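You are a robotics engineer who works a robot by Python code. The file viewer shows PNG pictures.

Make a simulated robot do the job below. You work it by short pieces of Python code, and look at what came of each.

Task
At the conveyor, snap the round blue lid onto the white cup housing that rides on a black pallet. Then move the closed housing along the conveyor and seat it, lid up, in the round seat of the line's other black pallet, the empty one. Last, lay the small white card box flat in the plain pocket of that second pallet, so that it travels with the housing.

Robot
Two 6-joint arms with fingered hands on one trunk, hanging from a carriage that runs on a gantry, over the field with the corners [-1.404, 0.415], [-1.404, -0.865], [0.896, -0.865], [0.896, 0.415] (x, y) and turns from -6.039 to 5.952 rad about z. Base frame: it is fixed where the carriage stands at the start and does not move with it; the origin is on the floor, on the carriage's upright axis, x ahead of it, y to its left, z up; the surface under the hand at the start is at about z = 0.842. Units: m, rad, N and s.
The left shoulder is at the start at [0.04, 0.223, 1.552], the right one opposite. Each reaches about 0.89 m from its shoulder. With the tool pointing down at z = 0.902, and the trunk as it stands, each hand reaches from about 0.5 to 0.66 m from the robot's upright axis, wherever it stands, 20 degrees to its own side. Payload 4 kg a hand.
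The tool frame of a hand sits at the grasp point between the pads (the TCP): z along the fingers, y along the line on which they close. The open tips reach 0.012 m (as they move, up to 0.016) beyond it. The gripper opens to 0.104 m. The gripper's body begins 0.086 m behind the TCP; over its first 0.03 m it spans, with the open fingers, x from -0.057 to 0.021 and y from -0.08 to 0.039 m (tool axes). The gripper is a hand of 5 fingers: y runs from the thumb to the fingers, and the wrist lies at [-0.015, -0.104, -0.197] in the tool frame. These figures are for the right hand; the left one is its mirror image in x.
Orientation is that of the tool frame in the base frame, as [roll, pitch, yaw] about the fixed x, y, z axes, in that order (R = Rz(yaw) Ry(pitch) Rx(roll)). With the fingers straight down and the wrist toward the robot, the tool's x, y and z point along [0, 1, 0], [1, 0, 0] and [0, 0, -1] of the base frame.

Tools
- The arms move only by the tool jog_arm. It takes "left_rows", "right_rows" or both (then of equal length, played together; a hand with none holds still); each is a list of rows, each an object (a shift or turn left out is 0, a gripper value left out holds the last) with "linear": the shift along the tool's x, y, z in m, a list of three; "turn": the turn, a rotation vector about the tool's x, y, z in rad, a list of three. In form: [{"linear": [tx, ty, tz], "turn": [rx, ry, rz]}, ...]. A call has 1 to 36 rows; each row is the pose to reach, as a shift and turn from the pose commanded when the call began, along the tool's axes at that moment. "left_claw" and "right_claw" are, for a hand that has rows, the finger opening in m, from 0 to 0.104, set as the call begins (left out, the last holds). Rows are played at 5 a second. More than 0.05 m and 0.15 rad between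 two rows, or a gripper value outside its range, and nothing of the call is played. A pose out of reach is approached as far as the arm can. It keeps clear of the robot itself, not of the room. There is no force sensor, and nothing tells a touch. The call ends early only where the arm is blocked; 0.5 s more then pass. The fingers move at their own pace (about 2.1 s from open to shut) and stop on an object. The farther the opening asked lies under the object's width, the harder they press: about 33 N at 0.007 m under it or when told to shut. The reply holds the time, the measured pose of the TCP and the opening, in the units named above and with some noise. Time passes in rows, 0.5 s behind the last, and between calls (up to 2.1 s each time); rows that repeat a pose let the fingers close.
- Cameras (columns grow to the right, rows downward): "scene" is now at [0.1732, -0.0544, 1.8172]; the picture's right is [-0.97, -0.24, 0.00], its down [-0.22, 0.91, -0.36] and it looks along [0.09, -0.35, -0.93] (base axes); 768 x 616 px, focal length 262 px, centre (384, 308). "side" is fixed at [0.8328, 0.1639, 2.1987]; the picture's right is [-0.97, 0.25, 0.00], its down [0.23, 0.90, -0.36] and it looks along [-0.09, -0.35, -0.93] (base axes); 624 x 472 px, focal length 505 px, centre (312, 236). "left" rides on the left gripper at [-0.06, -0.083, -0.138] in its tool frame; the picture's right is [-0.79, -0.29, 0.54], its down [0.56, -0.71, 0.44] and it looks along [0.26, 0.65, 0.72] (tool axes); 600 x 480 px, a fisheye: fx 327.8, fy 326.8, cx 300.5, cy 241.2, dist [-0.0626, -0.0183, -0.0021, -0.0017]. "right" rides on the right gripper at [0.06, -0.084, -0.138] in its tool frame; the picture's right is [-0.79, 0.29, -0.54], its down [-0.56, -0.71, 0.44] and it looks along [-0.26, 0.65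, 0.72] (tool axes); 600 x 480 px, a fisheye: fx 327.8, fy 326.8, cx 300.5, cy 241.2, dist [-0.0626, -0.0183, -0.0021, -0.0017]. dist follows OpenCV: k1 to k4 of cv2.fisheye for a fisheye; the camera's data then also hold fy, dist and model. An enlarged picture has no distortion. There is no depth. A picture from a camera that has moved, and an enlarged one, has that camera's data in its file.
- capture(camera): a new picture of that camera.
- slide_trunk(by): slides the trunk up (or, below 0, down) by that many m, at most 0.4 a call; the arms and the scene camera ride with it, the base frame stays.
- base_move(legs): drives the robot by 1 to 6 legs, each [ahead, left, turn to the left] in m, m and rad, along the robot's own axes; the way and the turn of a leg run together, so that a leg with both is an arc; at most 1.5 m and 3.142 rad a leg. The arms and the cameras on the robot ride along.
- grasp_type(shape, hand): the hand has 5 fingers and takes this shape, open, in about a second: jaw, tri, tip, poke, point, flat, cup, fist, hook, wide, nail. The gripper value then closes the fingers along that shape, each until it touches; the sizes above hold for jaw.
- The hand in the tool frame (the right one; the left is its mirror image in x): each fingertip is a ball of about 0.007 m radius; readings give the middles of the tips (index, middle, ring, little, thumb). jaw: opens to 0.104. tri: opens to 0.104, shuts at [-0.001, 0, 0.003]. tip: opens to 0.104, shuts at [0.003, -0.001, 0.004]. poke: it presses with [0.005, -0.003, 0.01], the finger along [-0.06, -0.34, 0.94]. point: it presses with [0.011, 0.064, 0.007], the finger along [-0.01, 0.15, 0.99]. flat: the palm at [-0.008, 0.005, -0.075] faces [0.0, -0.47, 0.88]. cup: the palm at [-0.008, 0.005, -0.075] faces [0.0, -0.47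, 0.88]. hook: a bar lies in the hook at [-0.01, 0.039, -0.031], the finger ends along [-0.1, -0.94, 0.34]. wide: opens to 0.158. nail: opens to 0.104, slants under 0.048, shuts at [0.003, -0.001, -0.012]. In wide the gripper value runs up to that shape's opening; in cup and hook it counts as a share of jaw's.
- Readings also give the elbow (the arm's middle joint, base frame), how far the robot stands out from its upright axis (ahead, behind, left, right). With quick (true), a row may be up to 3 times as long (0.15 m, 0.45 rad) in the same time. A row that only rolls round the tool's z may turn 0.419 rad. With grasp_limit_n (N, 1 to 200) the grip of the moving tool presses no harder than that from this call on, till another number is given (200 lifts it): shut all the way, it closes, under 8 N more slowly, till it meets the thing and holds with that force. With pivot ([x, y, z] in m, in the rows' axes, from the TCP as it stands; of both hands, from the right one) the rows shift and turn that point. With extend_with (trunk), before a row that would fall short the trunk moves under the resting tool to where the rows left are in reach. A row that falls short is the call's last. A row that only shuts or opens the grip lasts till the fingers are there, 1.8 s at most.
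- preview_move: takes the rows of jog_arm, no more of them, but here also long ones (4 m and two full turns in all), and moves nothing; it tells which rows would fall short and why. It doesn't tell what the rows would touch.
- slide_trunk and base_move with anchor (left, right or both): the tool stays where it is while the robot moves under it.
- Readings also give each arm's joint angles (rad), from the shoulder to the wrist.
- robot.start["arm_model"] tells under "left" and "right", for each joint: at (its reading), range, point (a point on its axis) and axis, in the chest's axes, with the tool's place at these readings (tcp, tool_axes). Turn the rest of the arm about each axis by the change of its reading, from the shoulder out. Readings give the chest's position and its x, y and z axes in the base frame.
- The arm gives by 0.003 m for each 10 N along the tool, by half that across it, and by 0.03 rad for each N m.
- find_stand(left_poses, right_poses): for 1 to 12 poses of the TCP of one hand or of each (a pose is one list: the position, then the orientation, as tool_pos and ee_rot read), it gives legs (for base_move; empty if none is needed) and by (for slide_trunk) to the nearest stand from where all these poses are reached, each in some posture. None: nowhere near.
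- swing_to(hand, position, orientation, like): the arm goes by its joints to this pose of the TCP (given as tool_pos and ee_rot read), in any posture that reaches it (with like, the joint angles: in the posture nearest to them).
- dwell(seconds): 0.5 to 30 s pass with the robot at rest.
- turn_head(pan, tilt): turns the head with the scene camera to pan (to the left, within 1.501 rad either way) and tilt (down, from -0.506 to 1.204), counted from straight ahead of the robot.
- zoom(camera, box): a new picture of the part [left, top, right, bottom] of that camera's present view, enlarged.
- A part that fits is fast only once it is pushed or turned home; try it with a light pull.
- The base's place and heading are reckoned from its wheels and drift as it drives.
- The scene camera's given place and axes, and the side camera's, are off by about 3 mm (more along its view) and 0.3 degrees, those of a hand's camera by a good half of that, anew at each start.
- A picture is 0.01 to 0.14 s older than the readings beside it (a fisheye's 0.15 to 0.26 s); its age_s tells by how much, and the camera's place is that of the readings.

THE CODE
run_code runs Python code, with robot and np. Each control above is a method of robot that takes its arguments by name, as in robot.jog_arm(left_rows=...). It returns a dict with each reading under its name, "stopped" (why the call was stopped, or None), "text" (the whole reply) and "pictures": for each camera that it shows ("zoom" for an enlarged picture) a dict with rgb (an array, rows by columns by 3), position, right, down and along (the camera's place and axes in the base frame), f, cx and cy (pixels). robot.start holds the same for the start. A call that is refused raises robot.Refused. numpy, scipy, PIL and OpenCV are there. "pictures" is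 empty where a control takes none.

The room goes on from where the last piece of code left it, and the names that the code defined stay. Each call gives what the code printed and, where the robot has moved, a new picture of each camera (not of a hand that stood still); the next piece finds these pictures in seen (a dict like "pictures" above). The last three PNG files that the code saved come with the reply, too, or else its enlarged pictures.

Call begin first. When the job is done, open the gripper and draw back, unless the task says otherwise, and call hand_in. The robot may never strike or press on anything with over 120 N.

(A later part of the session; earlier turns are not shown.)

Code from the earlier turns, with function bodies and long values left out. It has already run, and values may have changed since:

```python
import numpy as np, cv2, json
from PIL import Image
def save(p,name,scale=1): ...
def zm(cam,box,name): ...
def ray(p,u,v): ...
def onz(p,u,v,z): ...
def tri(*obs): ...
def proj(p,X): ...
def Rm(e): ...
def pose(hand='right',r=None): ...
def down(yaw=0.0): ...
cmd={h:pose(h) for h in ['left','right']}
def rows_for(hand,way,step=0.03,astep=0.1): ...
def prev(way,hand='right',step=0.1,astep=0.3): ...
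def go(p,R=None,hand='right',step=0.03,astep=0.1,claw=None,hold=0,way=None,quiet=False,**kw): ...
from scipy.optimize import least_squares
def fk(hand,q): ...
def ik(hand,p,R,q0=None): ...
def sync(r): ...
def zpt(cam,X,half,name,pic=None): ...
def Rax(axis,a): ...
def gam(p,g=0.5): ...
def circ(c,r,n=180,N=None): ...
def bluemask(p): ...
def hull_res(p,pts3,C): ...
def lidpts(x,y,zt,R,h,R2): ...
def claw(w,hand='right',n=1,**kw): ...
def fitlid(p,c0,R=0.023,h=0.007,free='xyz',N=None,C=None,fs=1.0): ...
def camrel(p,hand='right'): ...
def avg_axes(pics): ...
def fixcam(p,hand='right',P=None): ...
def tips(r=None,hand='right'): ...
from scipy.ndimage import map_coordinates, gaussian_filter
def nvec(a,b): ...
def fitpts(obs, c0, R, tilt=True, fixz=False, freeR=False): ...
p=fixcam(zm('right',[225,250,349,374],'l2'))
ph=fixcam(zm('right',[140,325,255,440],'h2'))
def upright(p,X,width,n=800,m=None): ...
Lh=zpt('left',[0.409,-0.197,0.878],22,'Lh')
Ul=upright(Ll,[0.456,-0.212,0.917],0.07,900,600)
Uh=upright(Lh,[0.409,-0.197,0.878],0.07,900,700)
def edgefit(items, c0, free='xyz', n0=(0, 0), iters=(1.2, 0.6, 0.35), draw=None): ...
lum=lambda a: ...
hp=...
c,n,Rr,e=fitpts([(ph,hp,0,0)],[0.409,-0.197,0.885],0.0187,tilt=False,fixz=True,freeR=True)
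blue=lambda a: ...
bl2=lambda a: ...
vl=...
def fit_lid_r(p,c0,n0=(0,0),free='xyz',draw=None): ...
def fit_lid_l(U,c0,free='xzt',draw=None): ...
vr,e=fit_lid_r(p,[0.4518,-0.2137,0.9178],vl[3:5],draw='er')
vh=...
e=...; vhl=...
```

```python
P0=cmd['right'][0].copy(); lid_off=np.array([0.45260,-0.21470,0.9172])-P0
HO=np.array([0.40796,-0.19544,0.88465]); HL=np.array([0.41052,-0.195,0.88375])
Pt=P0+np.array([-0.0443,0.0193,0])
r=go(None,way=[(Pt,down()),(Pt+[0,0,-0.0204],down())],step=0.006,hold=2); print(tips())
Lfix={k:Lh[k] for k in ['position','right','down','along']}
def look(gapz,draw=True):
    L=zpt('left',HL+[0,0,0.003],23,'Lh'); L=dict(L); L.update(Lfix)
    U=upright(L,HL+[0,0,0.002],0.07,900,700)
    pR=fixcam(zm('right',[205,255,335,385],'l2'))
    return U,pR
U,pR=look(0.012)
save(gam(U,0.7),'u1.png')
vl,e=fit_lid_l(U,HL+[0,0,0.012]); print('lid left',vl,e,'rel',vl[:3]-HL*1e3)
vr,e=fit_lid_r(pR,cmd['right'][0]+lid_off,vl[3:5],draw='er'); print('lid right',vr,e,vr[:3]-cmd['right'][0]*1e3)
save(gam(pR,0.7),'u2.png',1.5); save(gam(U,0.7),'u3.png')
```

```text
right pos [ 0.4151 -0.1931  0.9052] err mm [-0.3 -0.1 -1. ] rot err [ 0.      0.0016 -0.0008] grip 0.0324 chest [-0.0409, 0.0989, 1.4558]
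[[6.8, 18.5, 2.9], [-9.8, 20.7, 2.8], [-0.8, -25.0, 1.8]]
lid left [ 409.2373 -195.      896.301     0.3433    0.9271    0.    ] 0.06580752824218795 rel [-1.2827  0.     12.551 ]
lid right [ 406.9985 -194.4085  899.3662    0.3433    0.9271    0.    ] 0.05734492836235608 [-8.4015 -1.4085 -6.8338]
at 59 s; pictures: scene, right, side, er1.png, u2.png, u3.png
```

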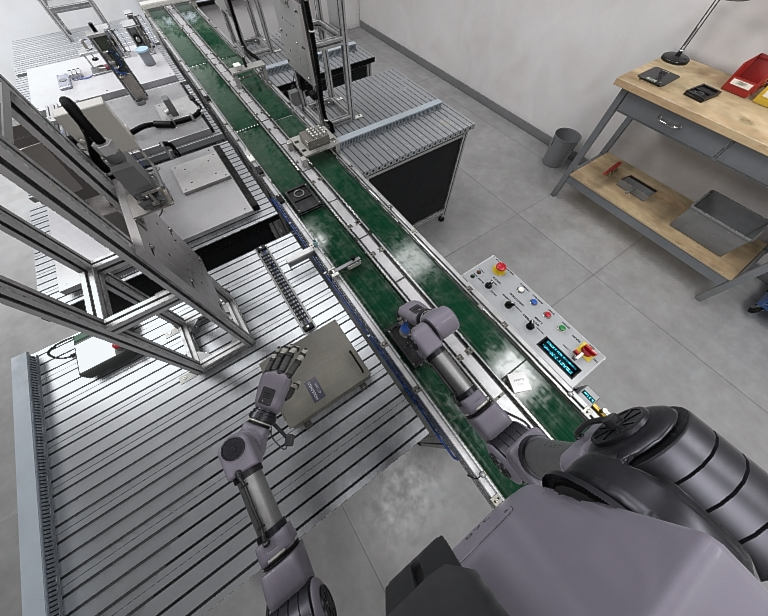

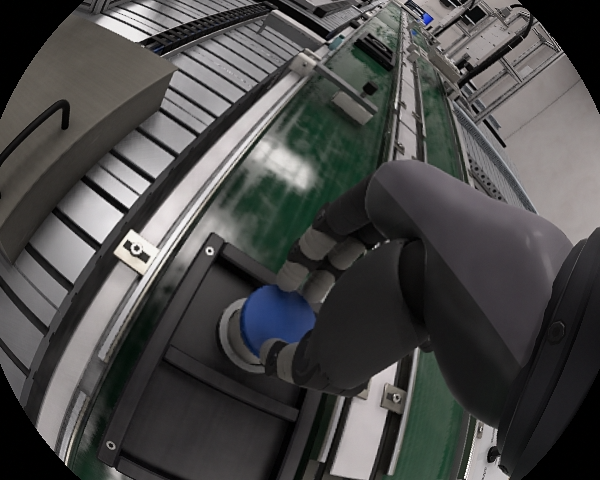

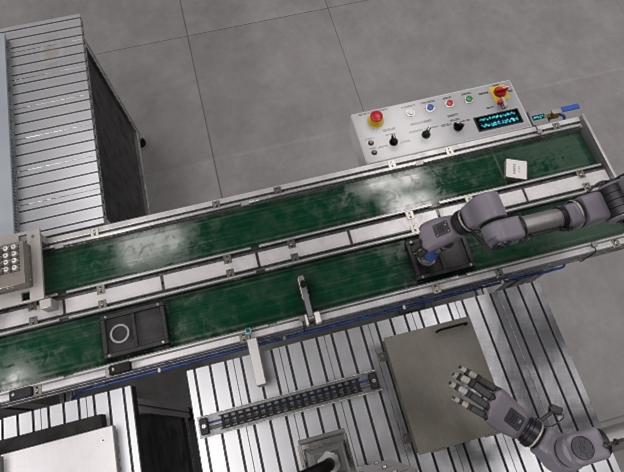

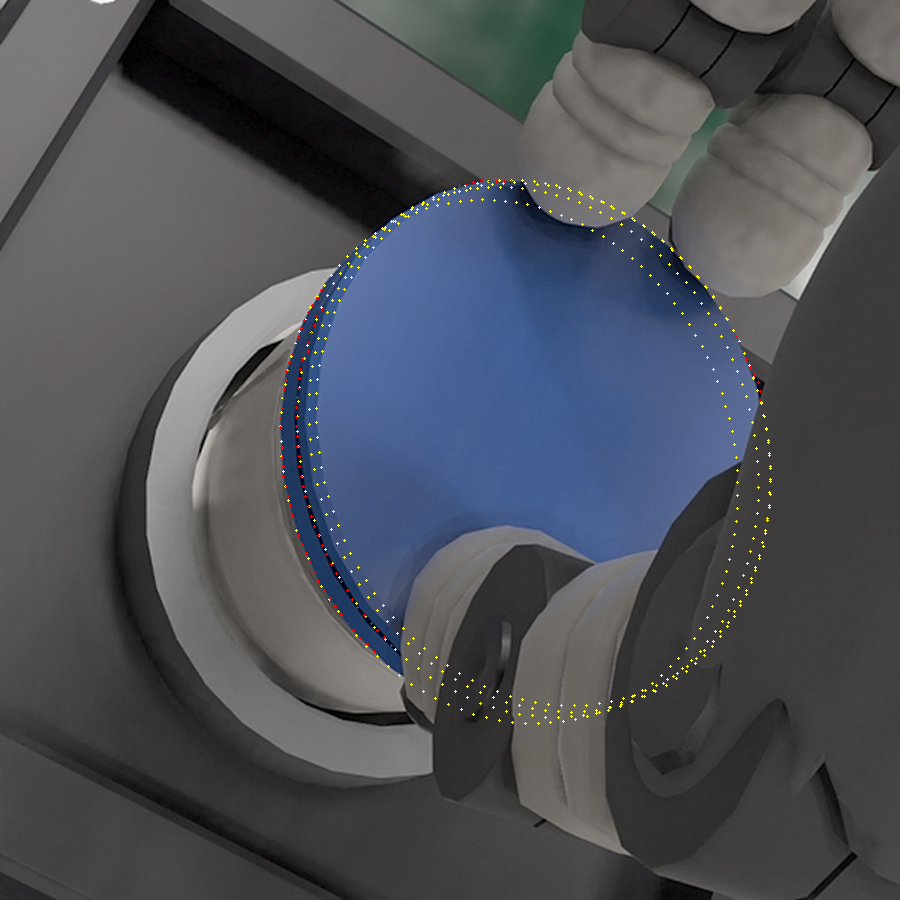

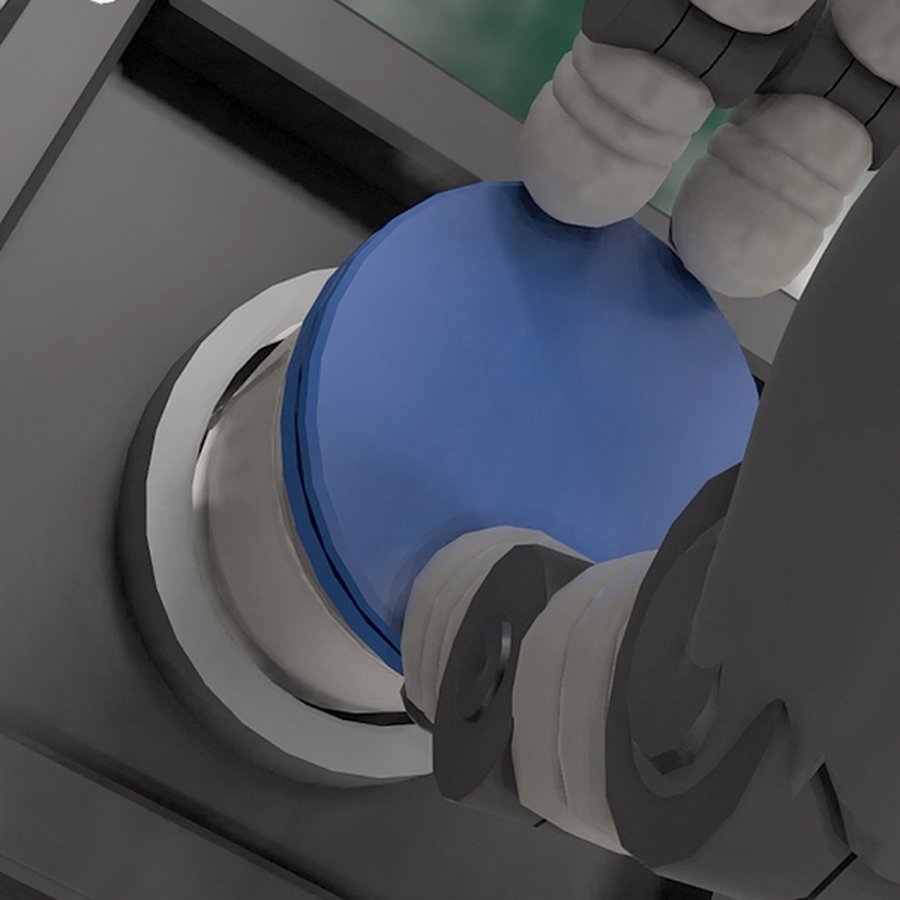

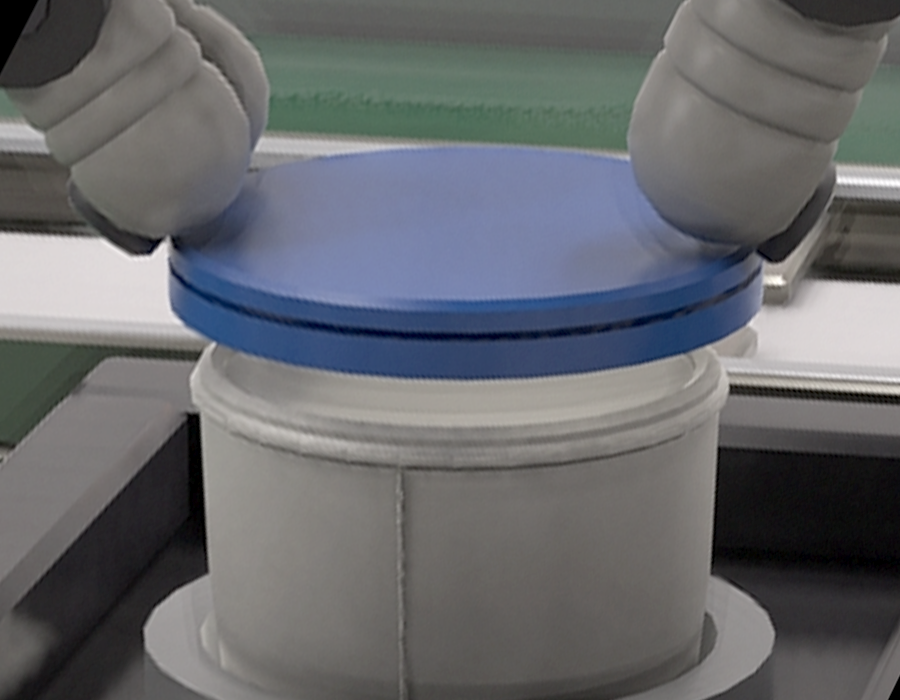

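```python
# ring in the earlier, unobstructed right picture
rp=np.array([(530,138),(450,150),(370,195),(305,265),(268,360),(264,450),(290,530),(345,595),(425,626),(510,622),(560,600)])/1.5
for z in [0.860,0.862,0.864]:
    print(z,fitpts([(ph,rp,0,0)],[0.409,-0.196,z],0.025,tilt=False,fixz=True,freeR=True))
# ring in the left picture
vg,e=edgefit([(Uh,lum,[(0.0249,0.0,-100,-60,-1),(0.0249,0.0,60,100,-1),(0.0249,0.0,-60,60,-1)])],[0.4106,-0.195,0.8625],free='xzr',draw='rg',iters=(2,1,0.5,0.3)); print('ring left',vg,e)
def fit_h_l(U,c0,draw=None):
    return edgefit([(U,lum,[(0.02105,0.0009,78,100,-1),(0.02105,0.0009,262,285,-1),(0.0204,0.0022,-70,70,0)])],c0,free='xz',draw=draw,iters=(1.0,0.5,0.3))
print('housing left before',fit_h_l(Uh,HL)); print('housing left now',fit_h_l(U,HL-[0.0007,0,0],draw='hl'))
zs=zm('side',[410,238,450,270],'hs')
```

```text
0.86 (array([ 0.4083, -0.1957,  0.86  ]), array([0., 0., 1.]), np.float64(0.025370095815351296), 0.1037542003775021)
0.862 (array([ 0.408 , -0.1953,  0.862 ]), array([0., 0., 1.]), np.float64(0.025125080143790206), 0.10273658867771066)
0.864 (array([ 0.4077, -0.1949,  0.864 ]), array([0., 0., 1.]), np.float64(0.024880065543357963), 0.10171913292225122)
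ring left [ 410.5443 -195.      862.1844    0.        0.       -0.0504] 0.017125427804437644
housing left before (array([ 410.4899, -195.    ,  883.9763,    0.    ,    0.    ,    0.    ]), 0.04703205683578488)
housing left now (array([ 409.7361, -195.    ,  884.5474,    0.    ,    0.    ,    0.    ]), 0.031884091754025255)
at 59 s; pictures: rg0.png, hl0.png, z_hs.png
```

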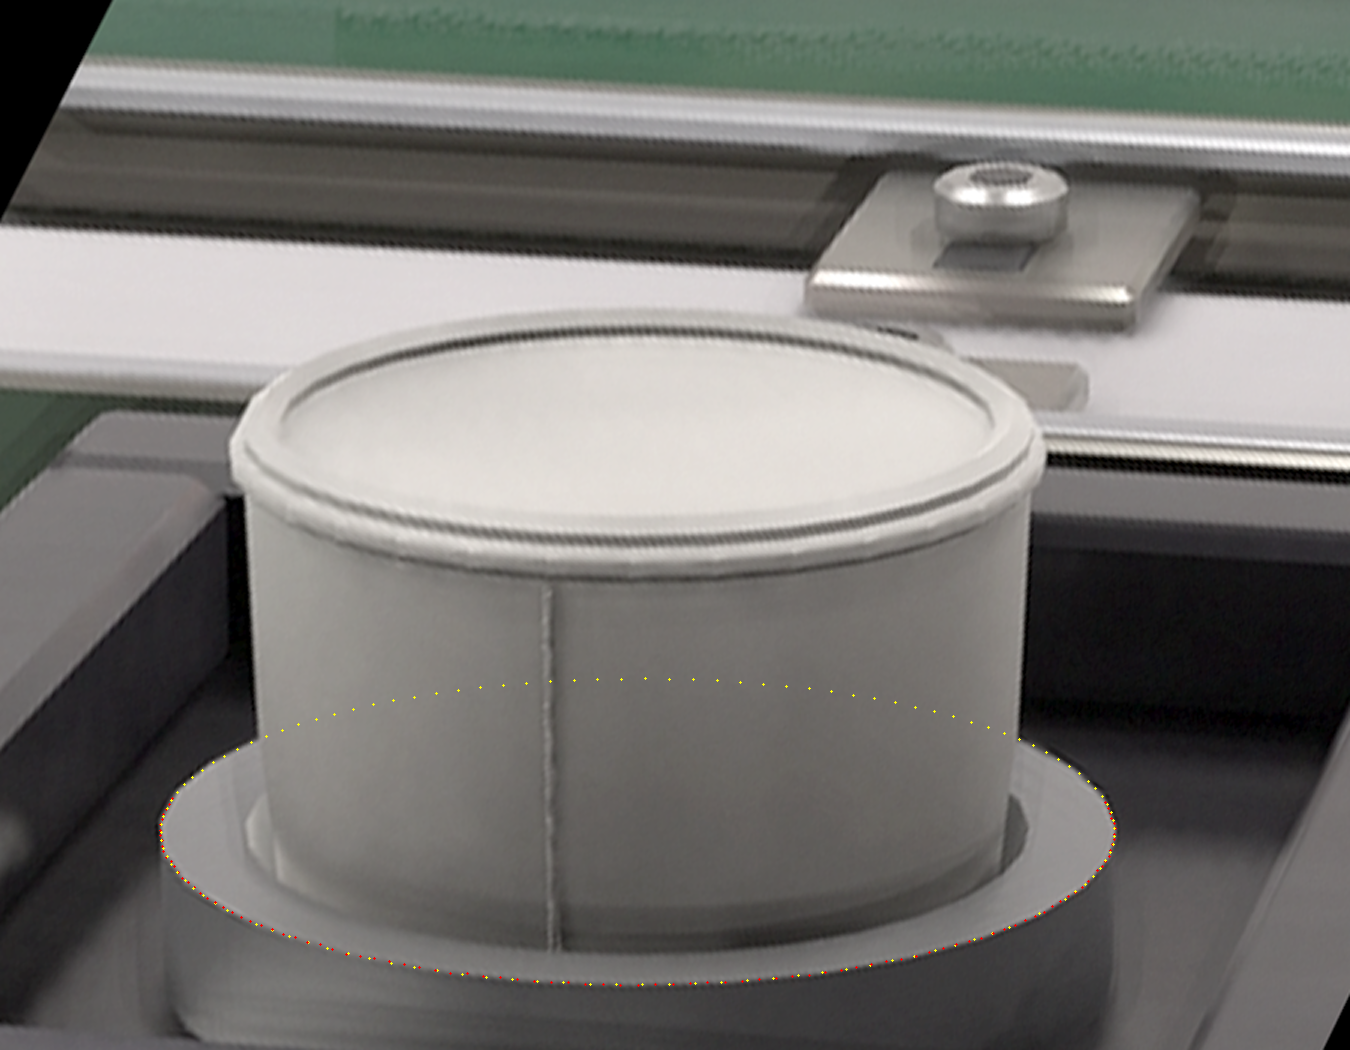

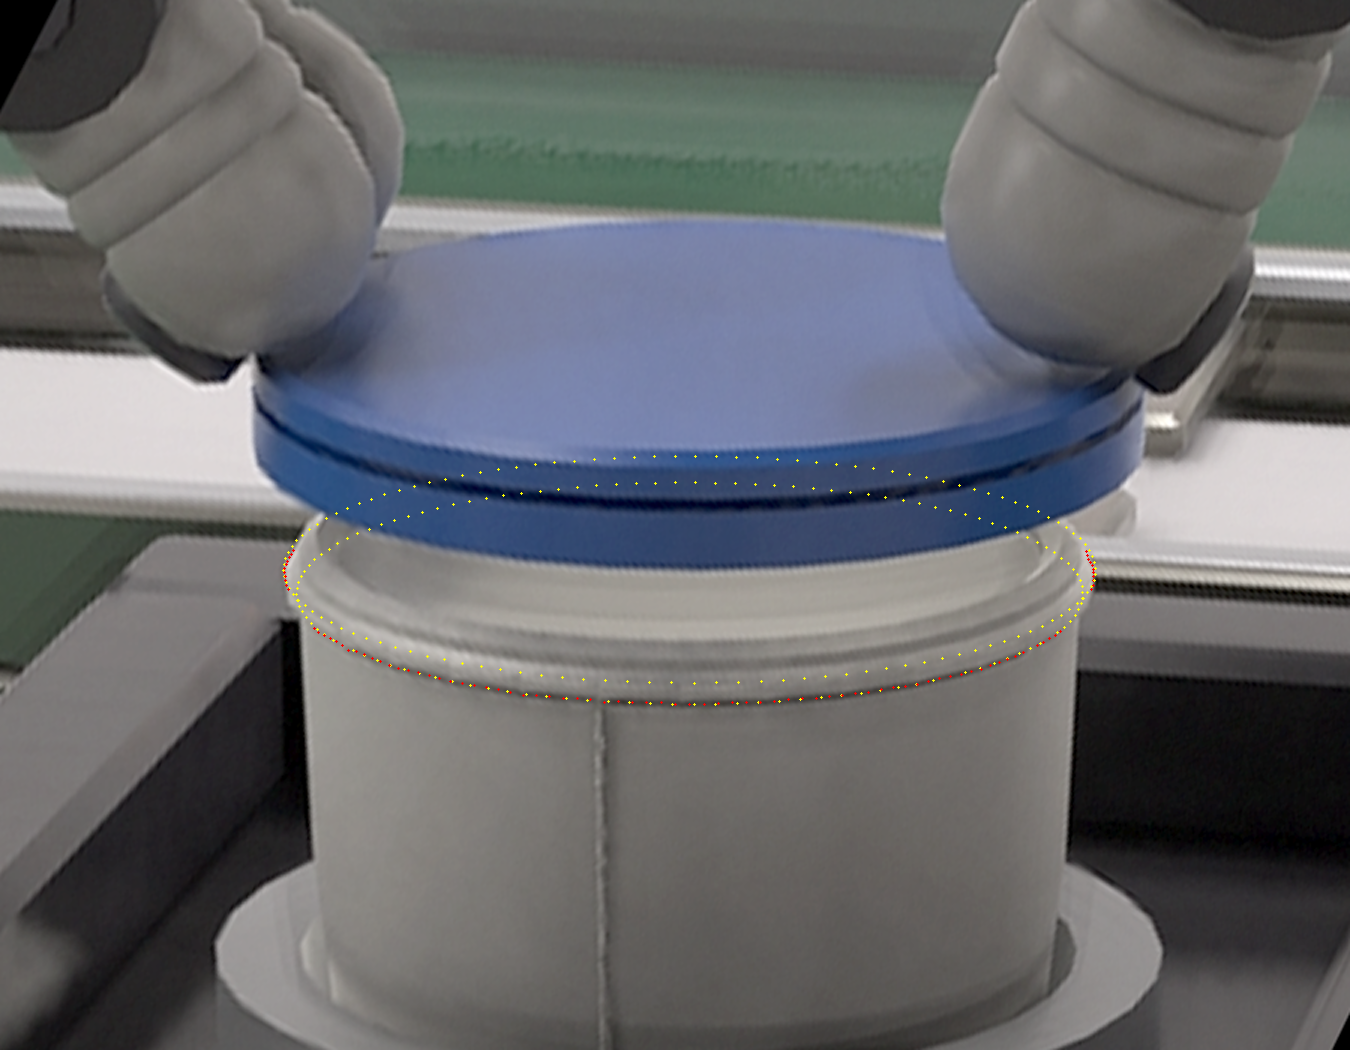

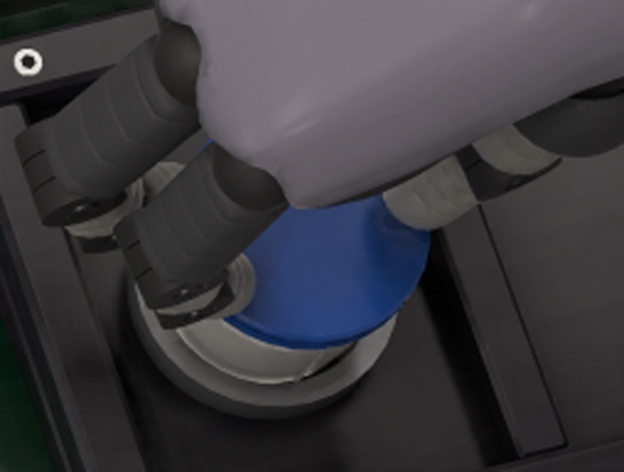

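```python
def fit_ring_r(p,c0,arc=(-70,65),draw=None,free='xy'):
    return edgefit([(p,lum,[(0.025,0.0,arc[0],arc[1],-1)])],c0,free=free,draw=draw,iters=(1.5,0.8,0.4,0.3))
g0,e=fit_ring_r(ph,[0.4079,-0.1951,0.863],arc=(-80,80)); print('ring before',g0,e)
def measure(hz,draw=False):
    U,pR=look(hz)
    vh,e1=fit_h_l(U,HL+[-0.0007,0,0.0007])
    vl,e2=fit_lid_l(U,np.r_[vh[:2]/1e3,vh[2]/1e3+hz])
    h=vl[2]-vh[2]+0.23
    g,e3=fit_ring_r(pR,[0.4079,-0.1951,0.863],draw='rg' if draw else None)
    hc=g[:2]-g0[:2]+HO[:2]*1e3
    vr,e4=fit_lid_r(pR,np.r_[(cmd['right'][0]+lid_off)[:2],HO[2]+h/1e3],vl[3:5],free='xy')
    print('left: dx %.2f height %.2f tilt %s | right: d %s (ring %s) | res'%(vl[0]-vh[0],h,vl[3:5],vr[:2]-hc,g[:2]),np.round([e1,e2,e3,e4],2))
    save(gam(U,0.7),'u3.png'); return U,pR
U,pR=measure(0.012,True)
vs,e=edgefit([(zs,lum,[(0.025,0.0,-40,75,-1)])],[0.4105,-0.194,0.863],free='xy',draw='s1',iters=(3,1.5,0.8,0.5)); print(vs,e)
vs2,e=edgefit([(zs,bl2,[(0.023,0.006,20,85,-1)])],np.r_[vs[:2]/1e3,0.8966],free='xy',draw='s2',iters=(2,1.2,0.8,0.5)); print(vs2,e)
```

```text
ring before [ 407.916  -195.3811  863.        0.        0.        0.    ] 0.041945718887772265
left: dx -0.47 height 11.99 tilt [0.2355 0.9132] | right: d [-0.7206  0.1931] (ring [ 408.8068 -195.2639]) | res [0.03 0.07 0.04 0.03]
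[ 410.3293 -194.4421  863.        0.        0.        0.    ] 0.025604591889742914
[ 410.2191 -194.7404  896.6       0.        0.        0.    ] 0.036270202461567896
at 59 s; pictures: u3.png, s10.png, s20.png
```

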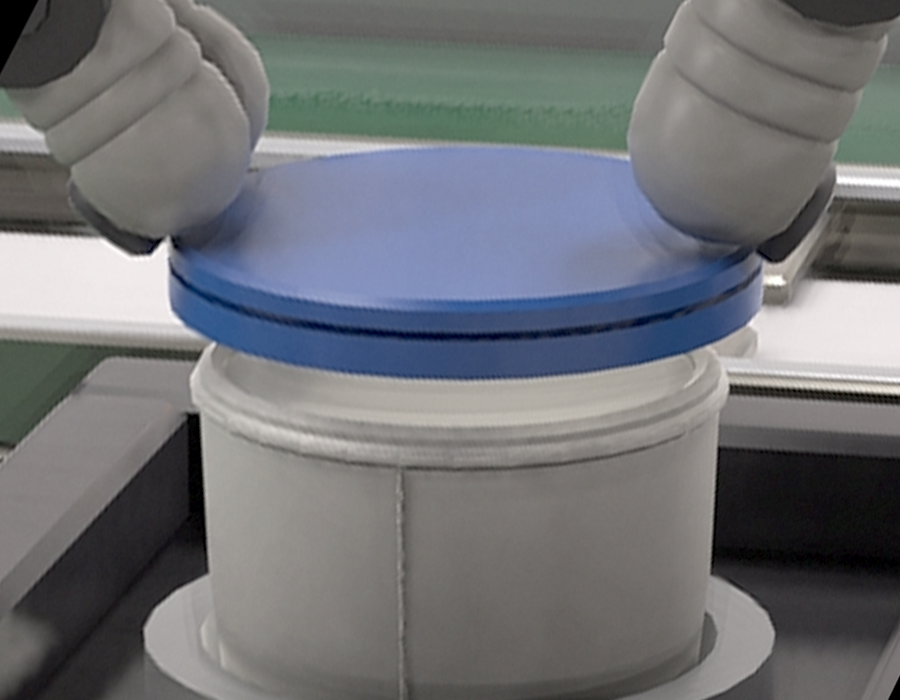

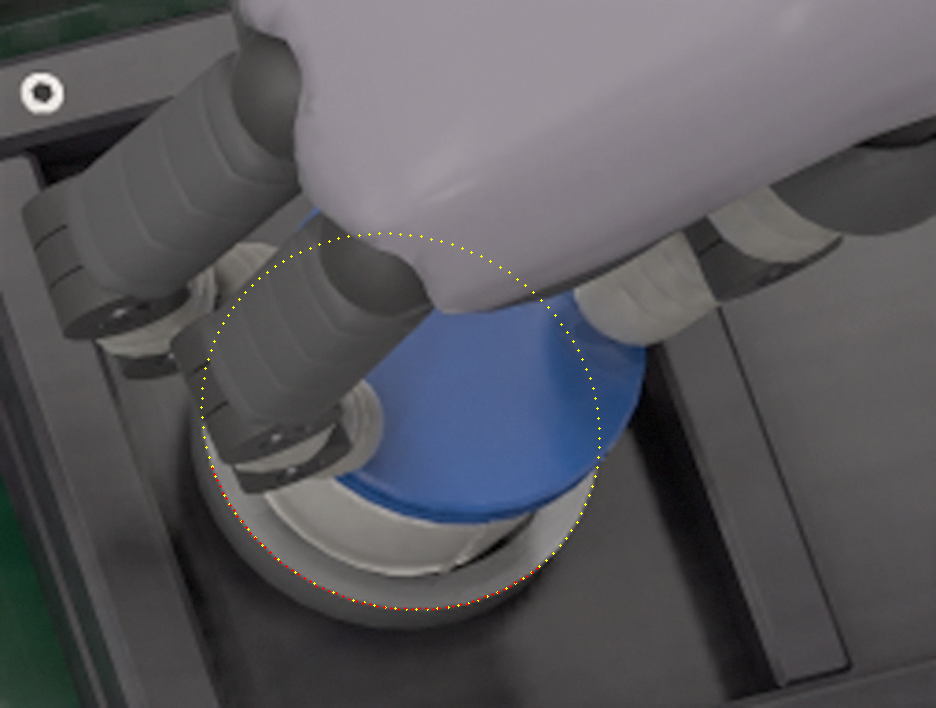

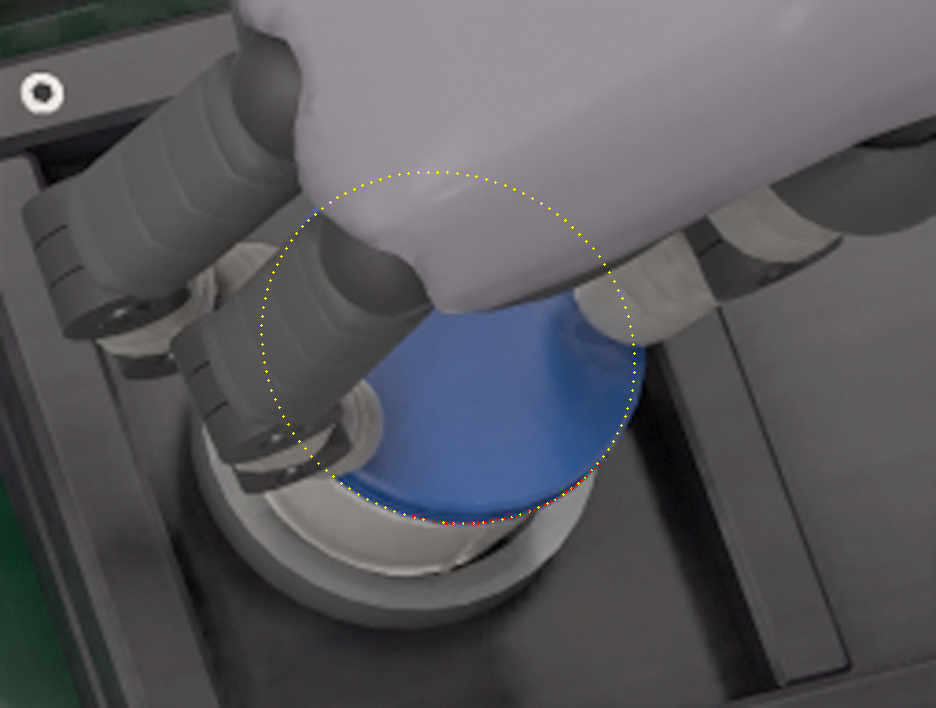

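```python
P1=cmd['right'][0]+[0.00045,0,0]
r=go(P1+[0,0,-0.005],down(),step=0.0015,hold=2); U,pR=measure(0.007); save(gam(U,0.7),'u1.png')
```

```text
right pos [ 0.4168 -0.1933  0.9003] err mm [ 0.95 -0.3  -0.9 ] rot err [ 0.      0.0016 -0.0008] grip 0.0324 chest [-0.041, 0.0989, 1.4558]
left: dx 1.26 height 7.11 tilt [0.0094 1.807 ] | right: d [1.0416 0.4631] (ring [ 407.4934 -195.534 ]) | res [0.03 0.05 0.04 0.04]
at 60 s; pictures: scene, right, side, z_l2.png, u3.png, u1.png
```

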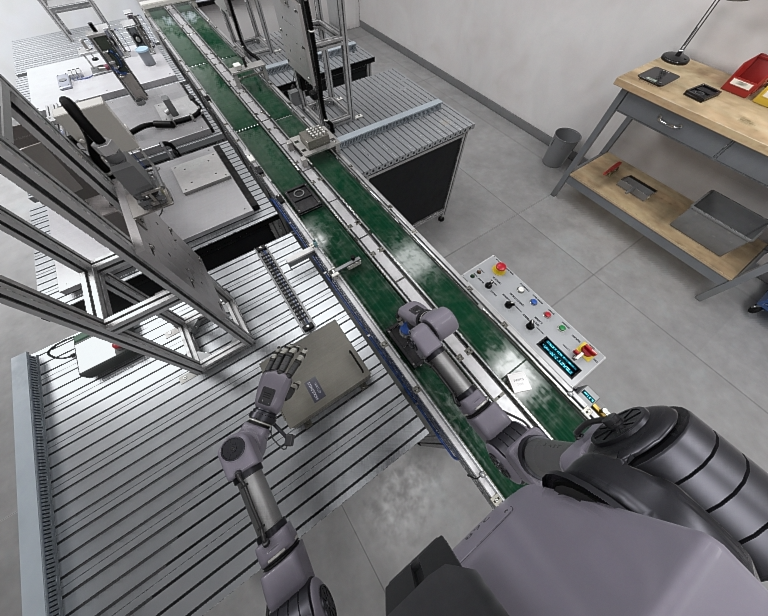

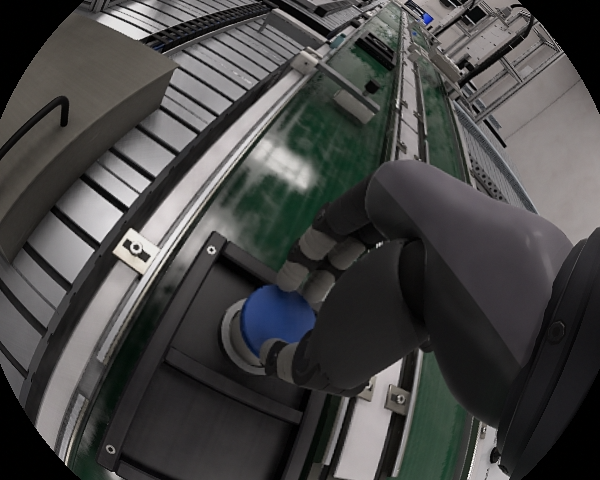

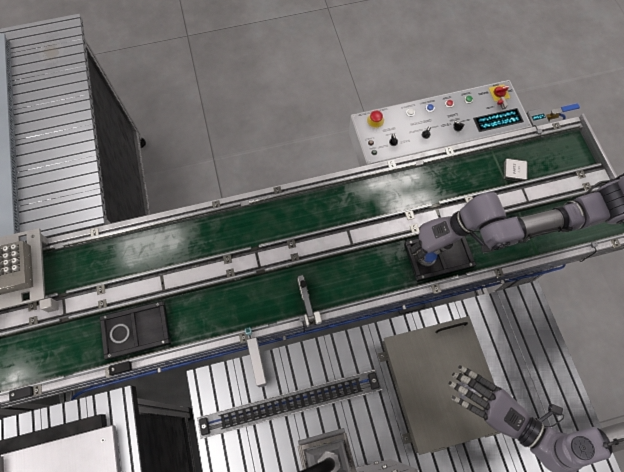

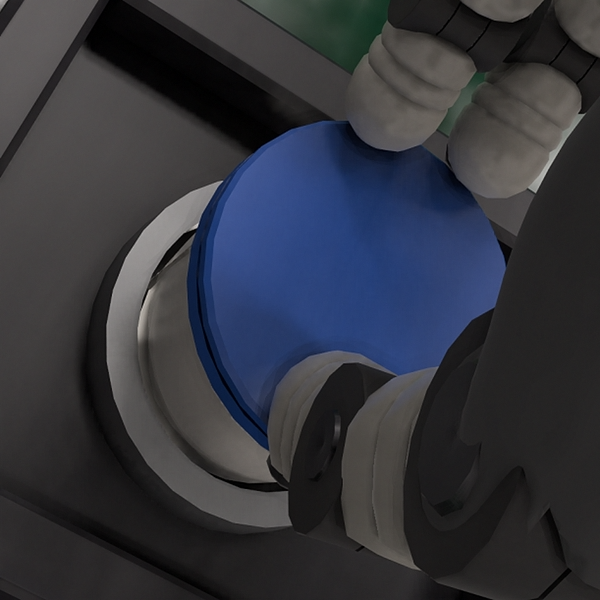

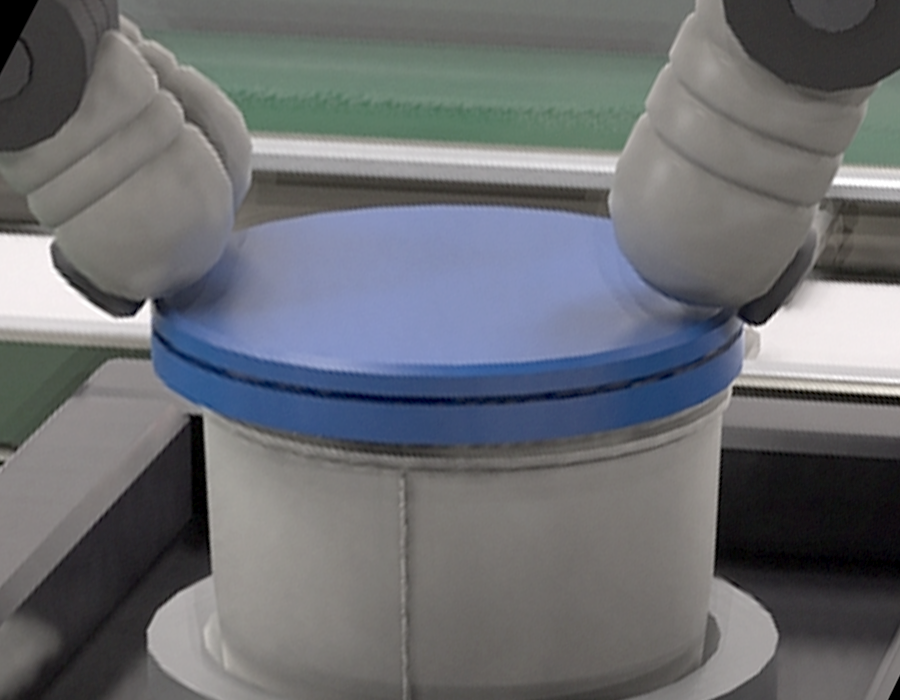

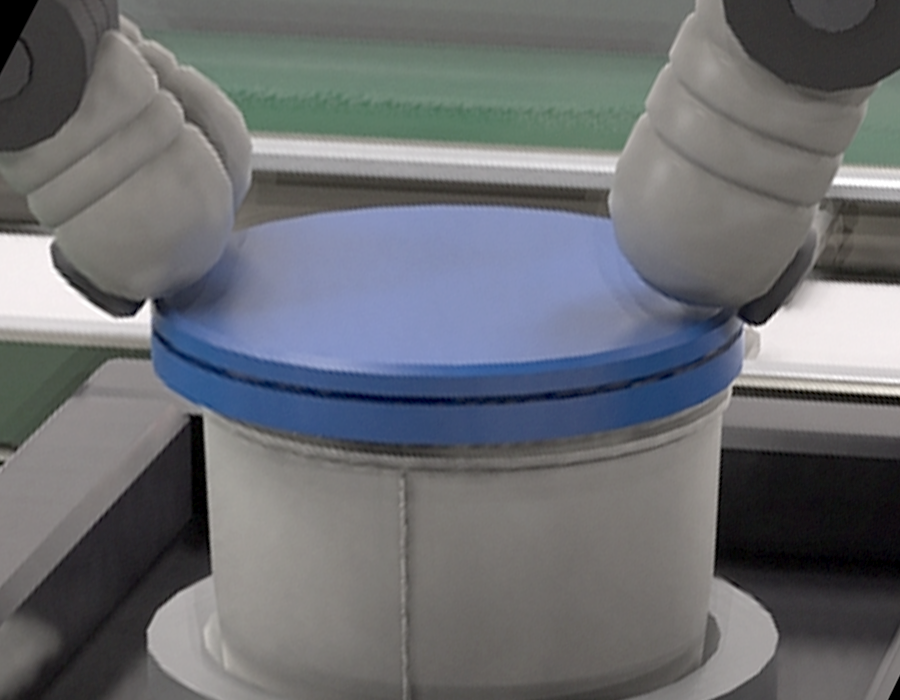

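```python
def measure(hz,draw=False):
    U,pR=look(hz)
    vh,e1=edgefit([(U,lum,[(0.0204,0.004,85,95,-1),(0.0204,0.004,265,275,-1),(0.0202,0.009,85,95,-1),(0.0202,0.009,265,275,-1),(0.02495,0.0216,70,125,-1),(0.02495,0.0216,235,290,-1)])],HL+[-0.0008,0,0.0005],free='xz',iters=(1.2,0.6,0.3))
    vl,e2=fit_lid_l(U,np.r_[vh[:2]/1e3,vh[2]/1e3+hz])
    h=vl[2]-vh[2]
    g,e3=fit_ring_r(pR,[0.4079,-0.1951,0.863],draw='rg' if draw else None)
    hc=g[:2]-g0[:2]+HO[:2]*1e3
    vr,e4=fit_lid_r(pR,np.r_[(cmd['right'][0]+lid_off)[:2],HO[2]+h/1e3],vl[3:5],free='xy')
    print('left: dx %.2f height %.2f tilt %s hous %s| right: d %s (ring %s) | res'%(vl[0]-vh[0],h,vl[3:5],vh[:3],vr[:2]-hc,g[:2]),np.round([e1,e2,e3,e4],2))
    save(gam(U,0.7),'u3.png'); return (vl[0]-vh[0],*(vr[:2]-hc),h)
m=measure(0.007)
for i in range(4):
    dx=(m[0]+m[1])/2; dy=m[2]
    if np.hypot(dx,dy)<0.25: break
    r=go(cmd['right'][0]-0.6*np.array([dx,dy,0])/1e3,down(),hold=2,quiet=True); m=measure(0.007)
```

```text
left: dx 1.06 height 7.19 tilt [0.0463 1.8154] hous [ 409.5902 -195.      884.1622]| right: d [1.0005 0.4793] (ring [ 407.4975 -195.5275]) | res [0.09 0.05 0.03 0.04]
left: dx 0.18 height 6.87 tilt [-0.0284  1.7724] hous [ 409.8312 -195.      884.1825]| right: d [0.1268 0.4084] (ring [ 407.8839 -195.8355]) | res [0.08 0.05 0.03 0.03]
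left: dx -0.52 height 7.13 tilt [-0.2685  1.7203] hous [ 409.8993 -195.      884.1227]| right: d [-0.5123 -0.4   ] (ring [ 408.3414 -195.1885]) | res [0.11 0.05 0.03 0.03]
left: dx -0.52 height 7.07 tilt [-0.2009  1.6999] hous [ 409.8074 -195.      884.1808]| right: d [-0.5112 -0.363 ] (ring [ 408.6692 -195.0055]) | res [0.1  0.05 0.04 0.03]
left: dx 0.25 height 6.78 tilt [-0.1504  1.7606] hous [ 409.6881 -195.      884.2366]| right: d [0.2063 0.4415] (ring [ 408.3798 -195.6736]) | res [0.09 0.05 0.03 0.04]
at 63 s; pictures: scene, side, z_Lh.png, z_l2.png, u3.png
```

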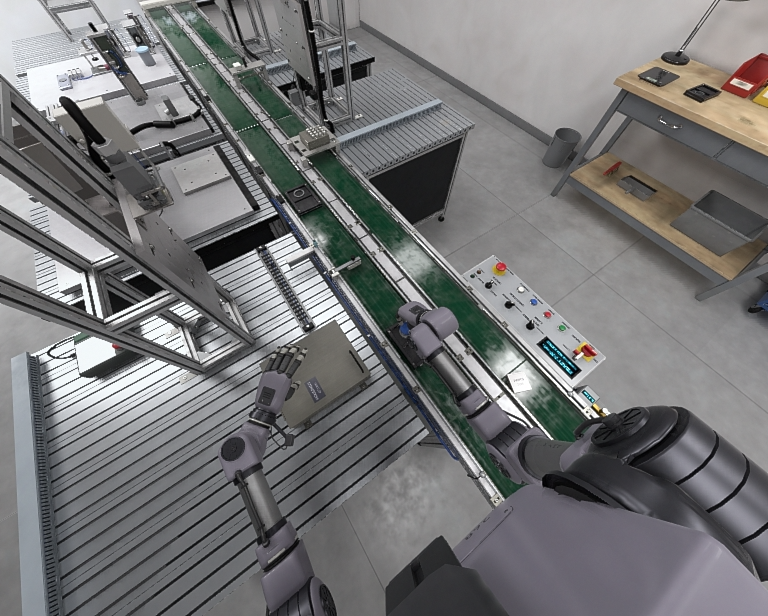

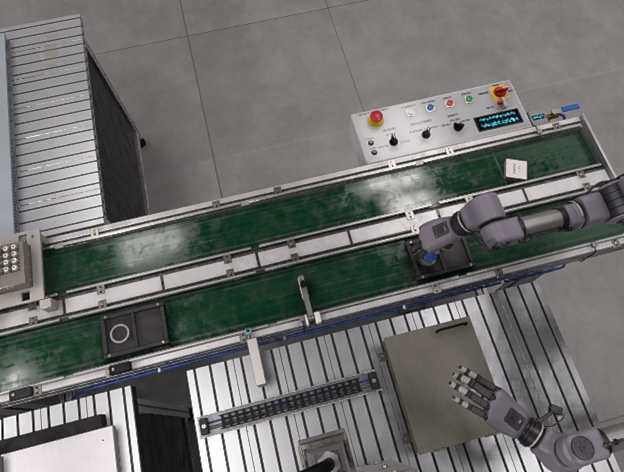

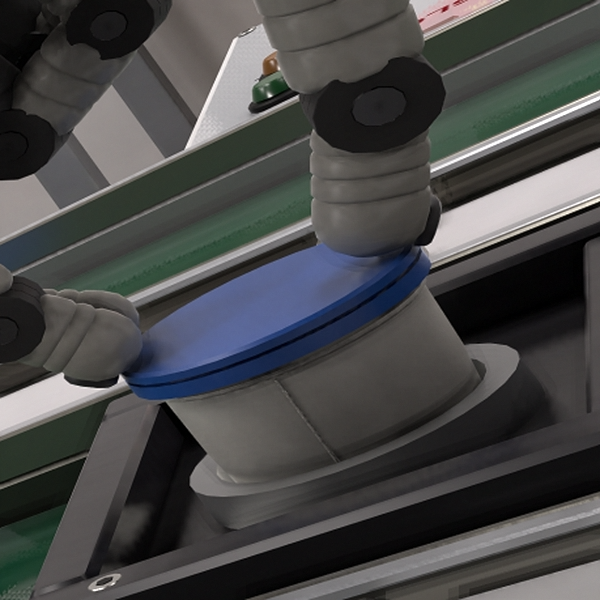

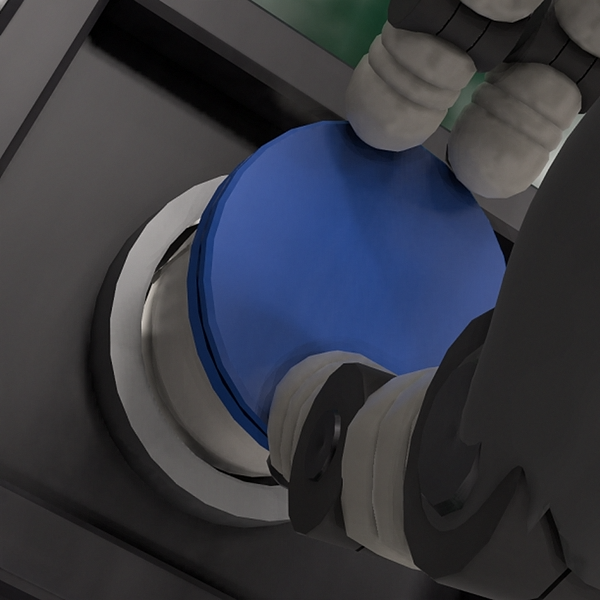

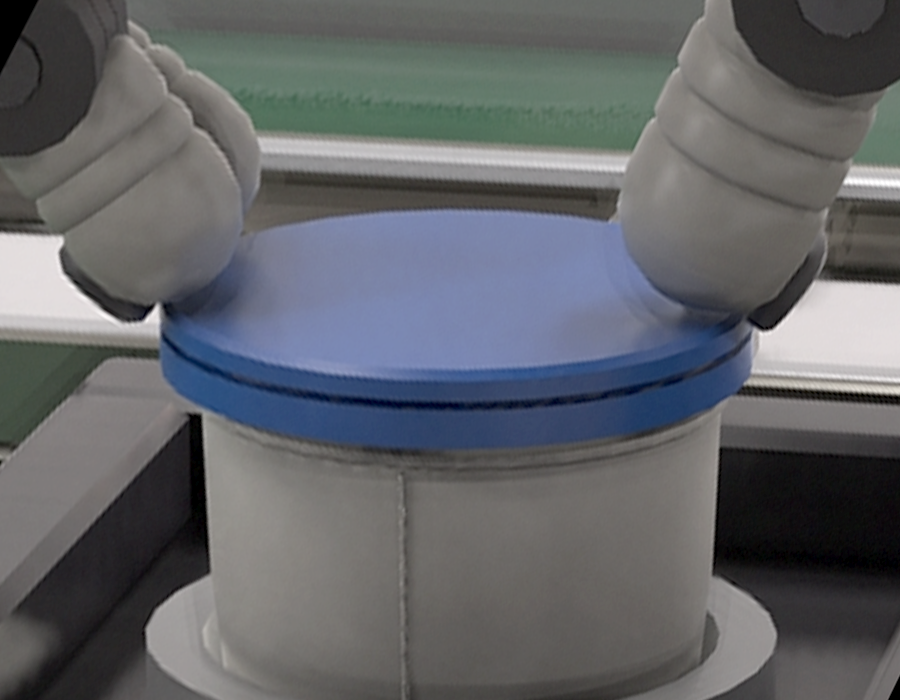

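```python
base=cmd['right'][0]+[-0.0001,-0.00015,0]
for k in range(1,5):
    r=go(base+[0,0,-0.001*k],down(),hold=1,quiet=True); print(k,r['right_grip_width'],tips())
    m=measure(max(0.003,(m[3]-0.9)/1e3))
    Image.open('u3.png').save(f'd{k}.png')
im=Image.new('RGB',(1800,1000))
for k in range(4): im.paste(Image.open(f'd{k+1}.png').crop((0,150,900,650)),(900*(k%2),500*(k//2)))
im.save('dall.png')
```

```text
1 0.0324 [[6.8, 18.5, 2.9], [-9.8, 20.7, 2.8], [-0.8, -25.0, 1.8]]
left: dx 0.22 height 6.82 tilt [-0.1022  1.8   ] hous [ 409.8374 -195.      884.1729]| right: d [0.0707 0.4305] (ring [ 407.9789 -195.5389]) | res [0.08 0.05 0.04 0.04]
2 0.0322 [[6.8, 18.5, 2.9], [-9.8, 20.7, 2.8], [-0.8, -25.0, 1.8]]
left: dx 0.21 height 5.73 tilt [-0.0019  1.7165] hous [ 409.8448 -195.      884.1778]| right: d [0.0672 0.4336] (ring [ 408.0151 -195.5494]) | res [0.08 0.04 0.03 0.04]
3 0.0322 [[6.8, 18.5, 2.9], [-9.8, 20.7, 2.8], [-0.8, -25.0, 1.8]]
left: dx 0.35 height 5.12 tilt [0.0236 1.0915] hous [ 409.7295 -195.      884.1681]| right: d [0.0793 0.3735] (ring [ 407.8536 -195.43  ]) | res [0.1  0.05 0.03 0.03]
4 0.0324 [[6.8, 18.5, 2.9], [-9.8, 20.7, 2.8], [-0.6, -24.9, 2.0]]
left: dx 0.37 height 5.02 tilt [0.4938 0.3959] hous [ 409.7528 -195.      884.1755]| right: d [0.082  0.2966] (ring [ 407.5149 -195.1423]) | res [0.07 0.05 0.04 0.05]
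at 65 s; pictures: scene, side, u3.png, d4.png, dall.png
```

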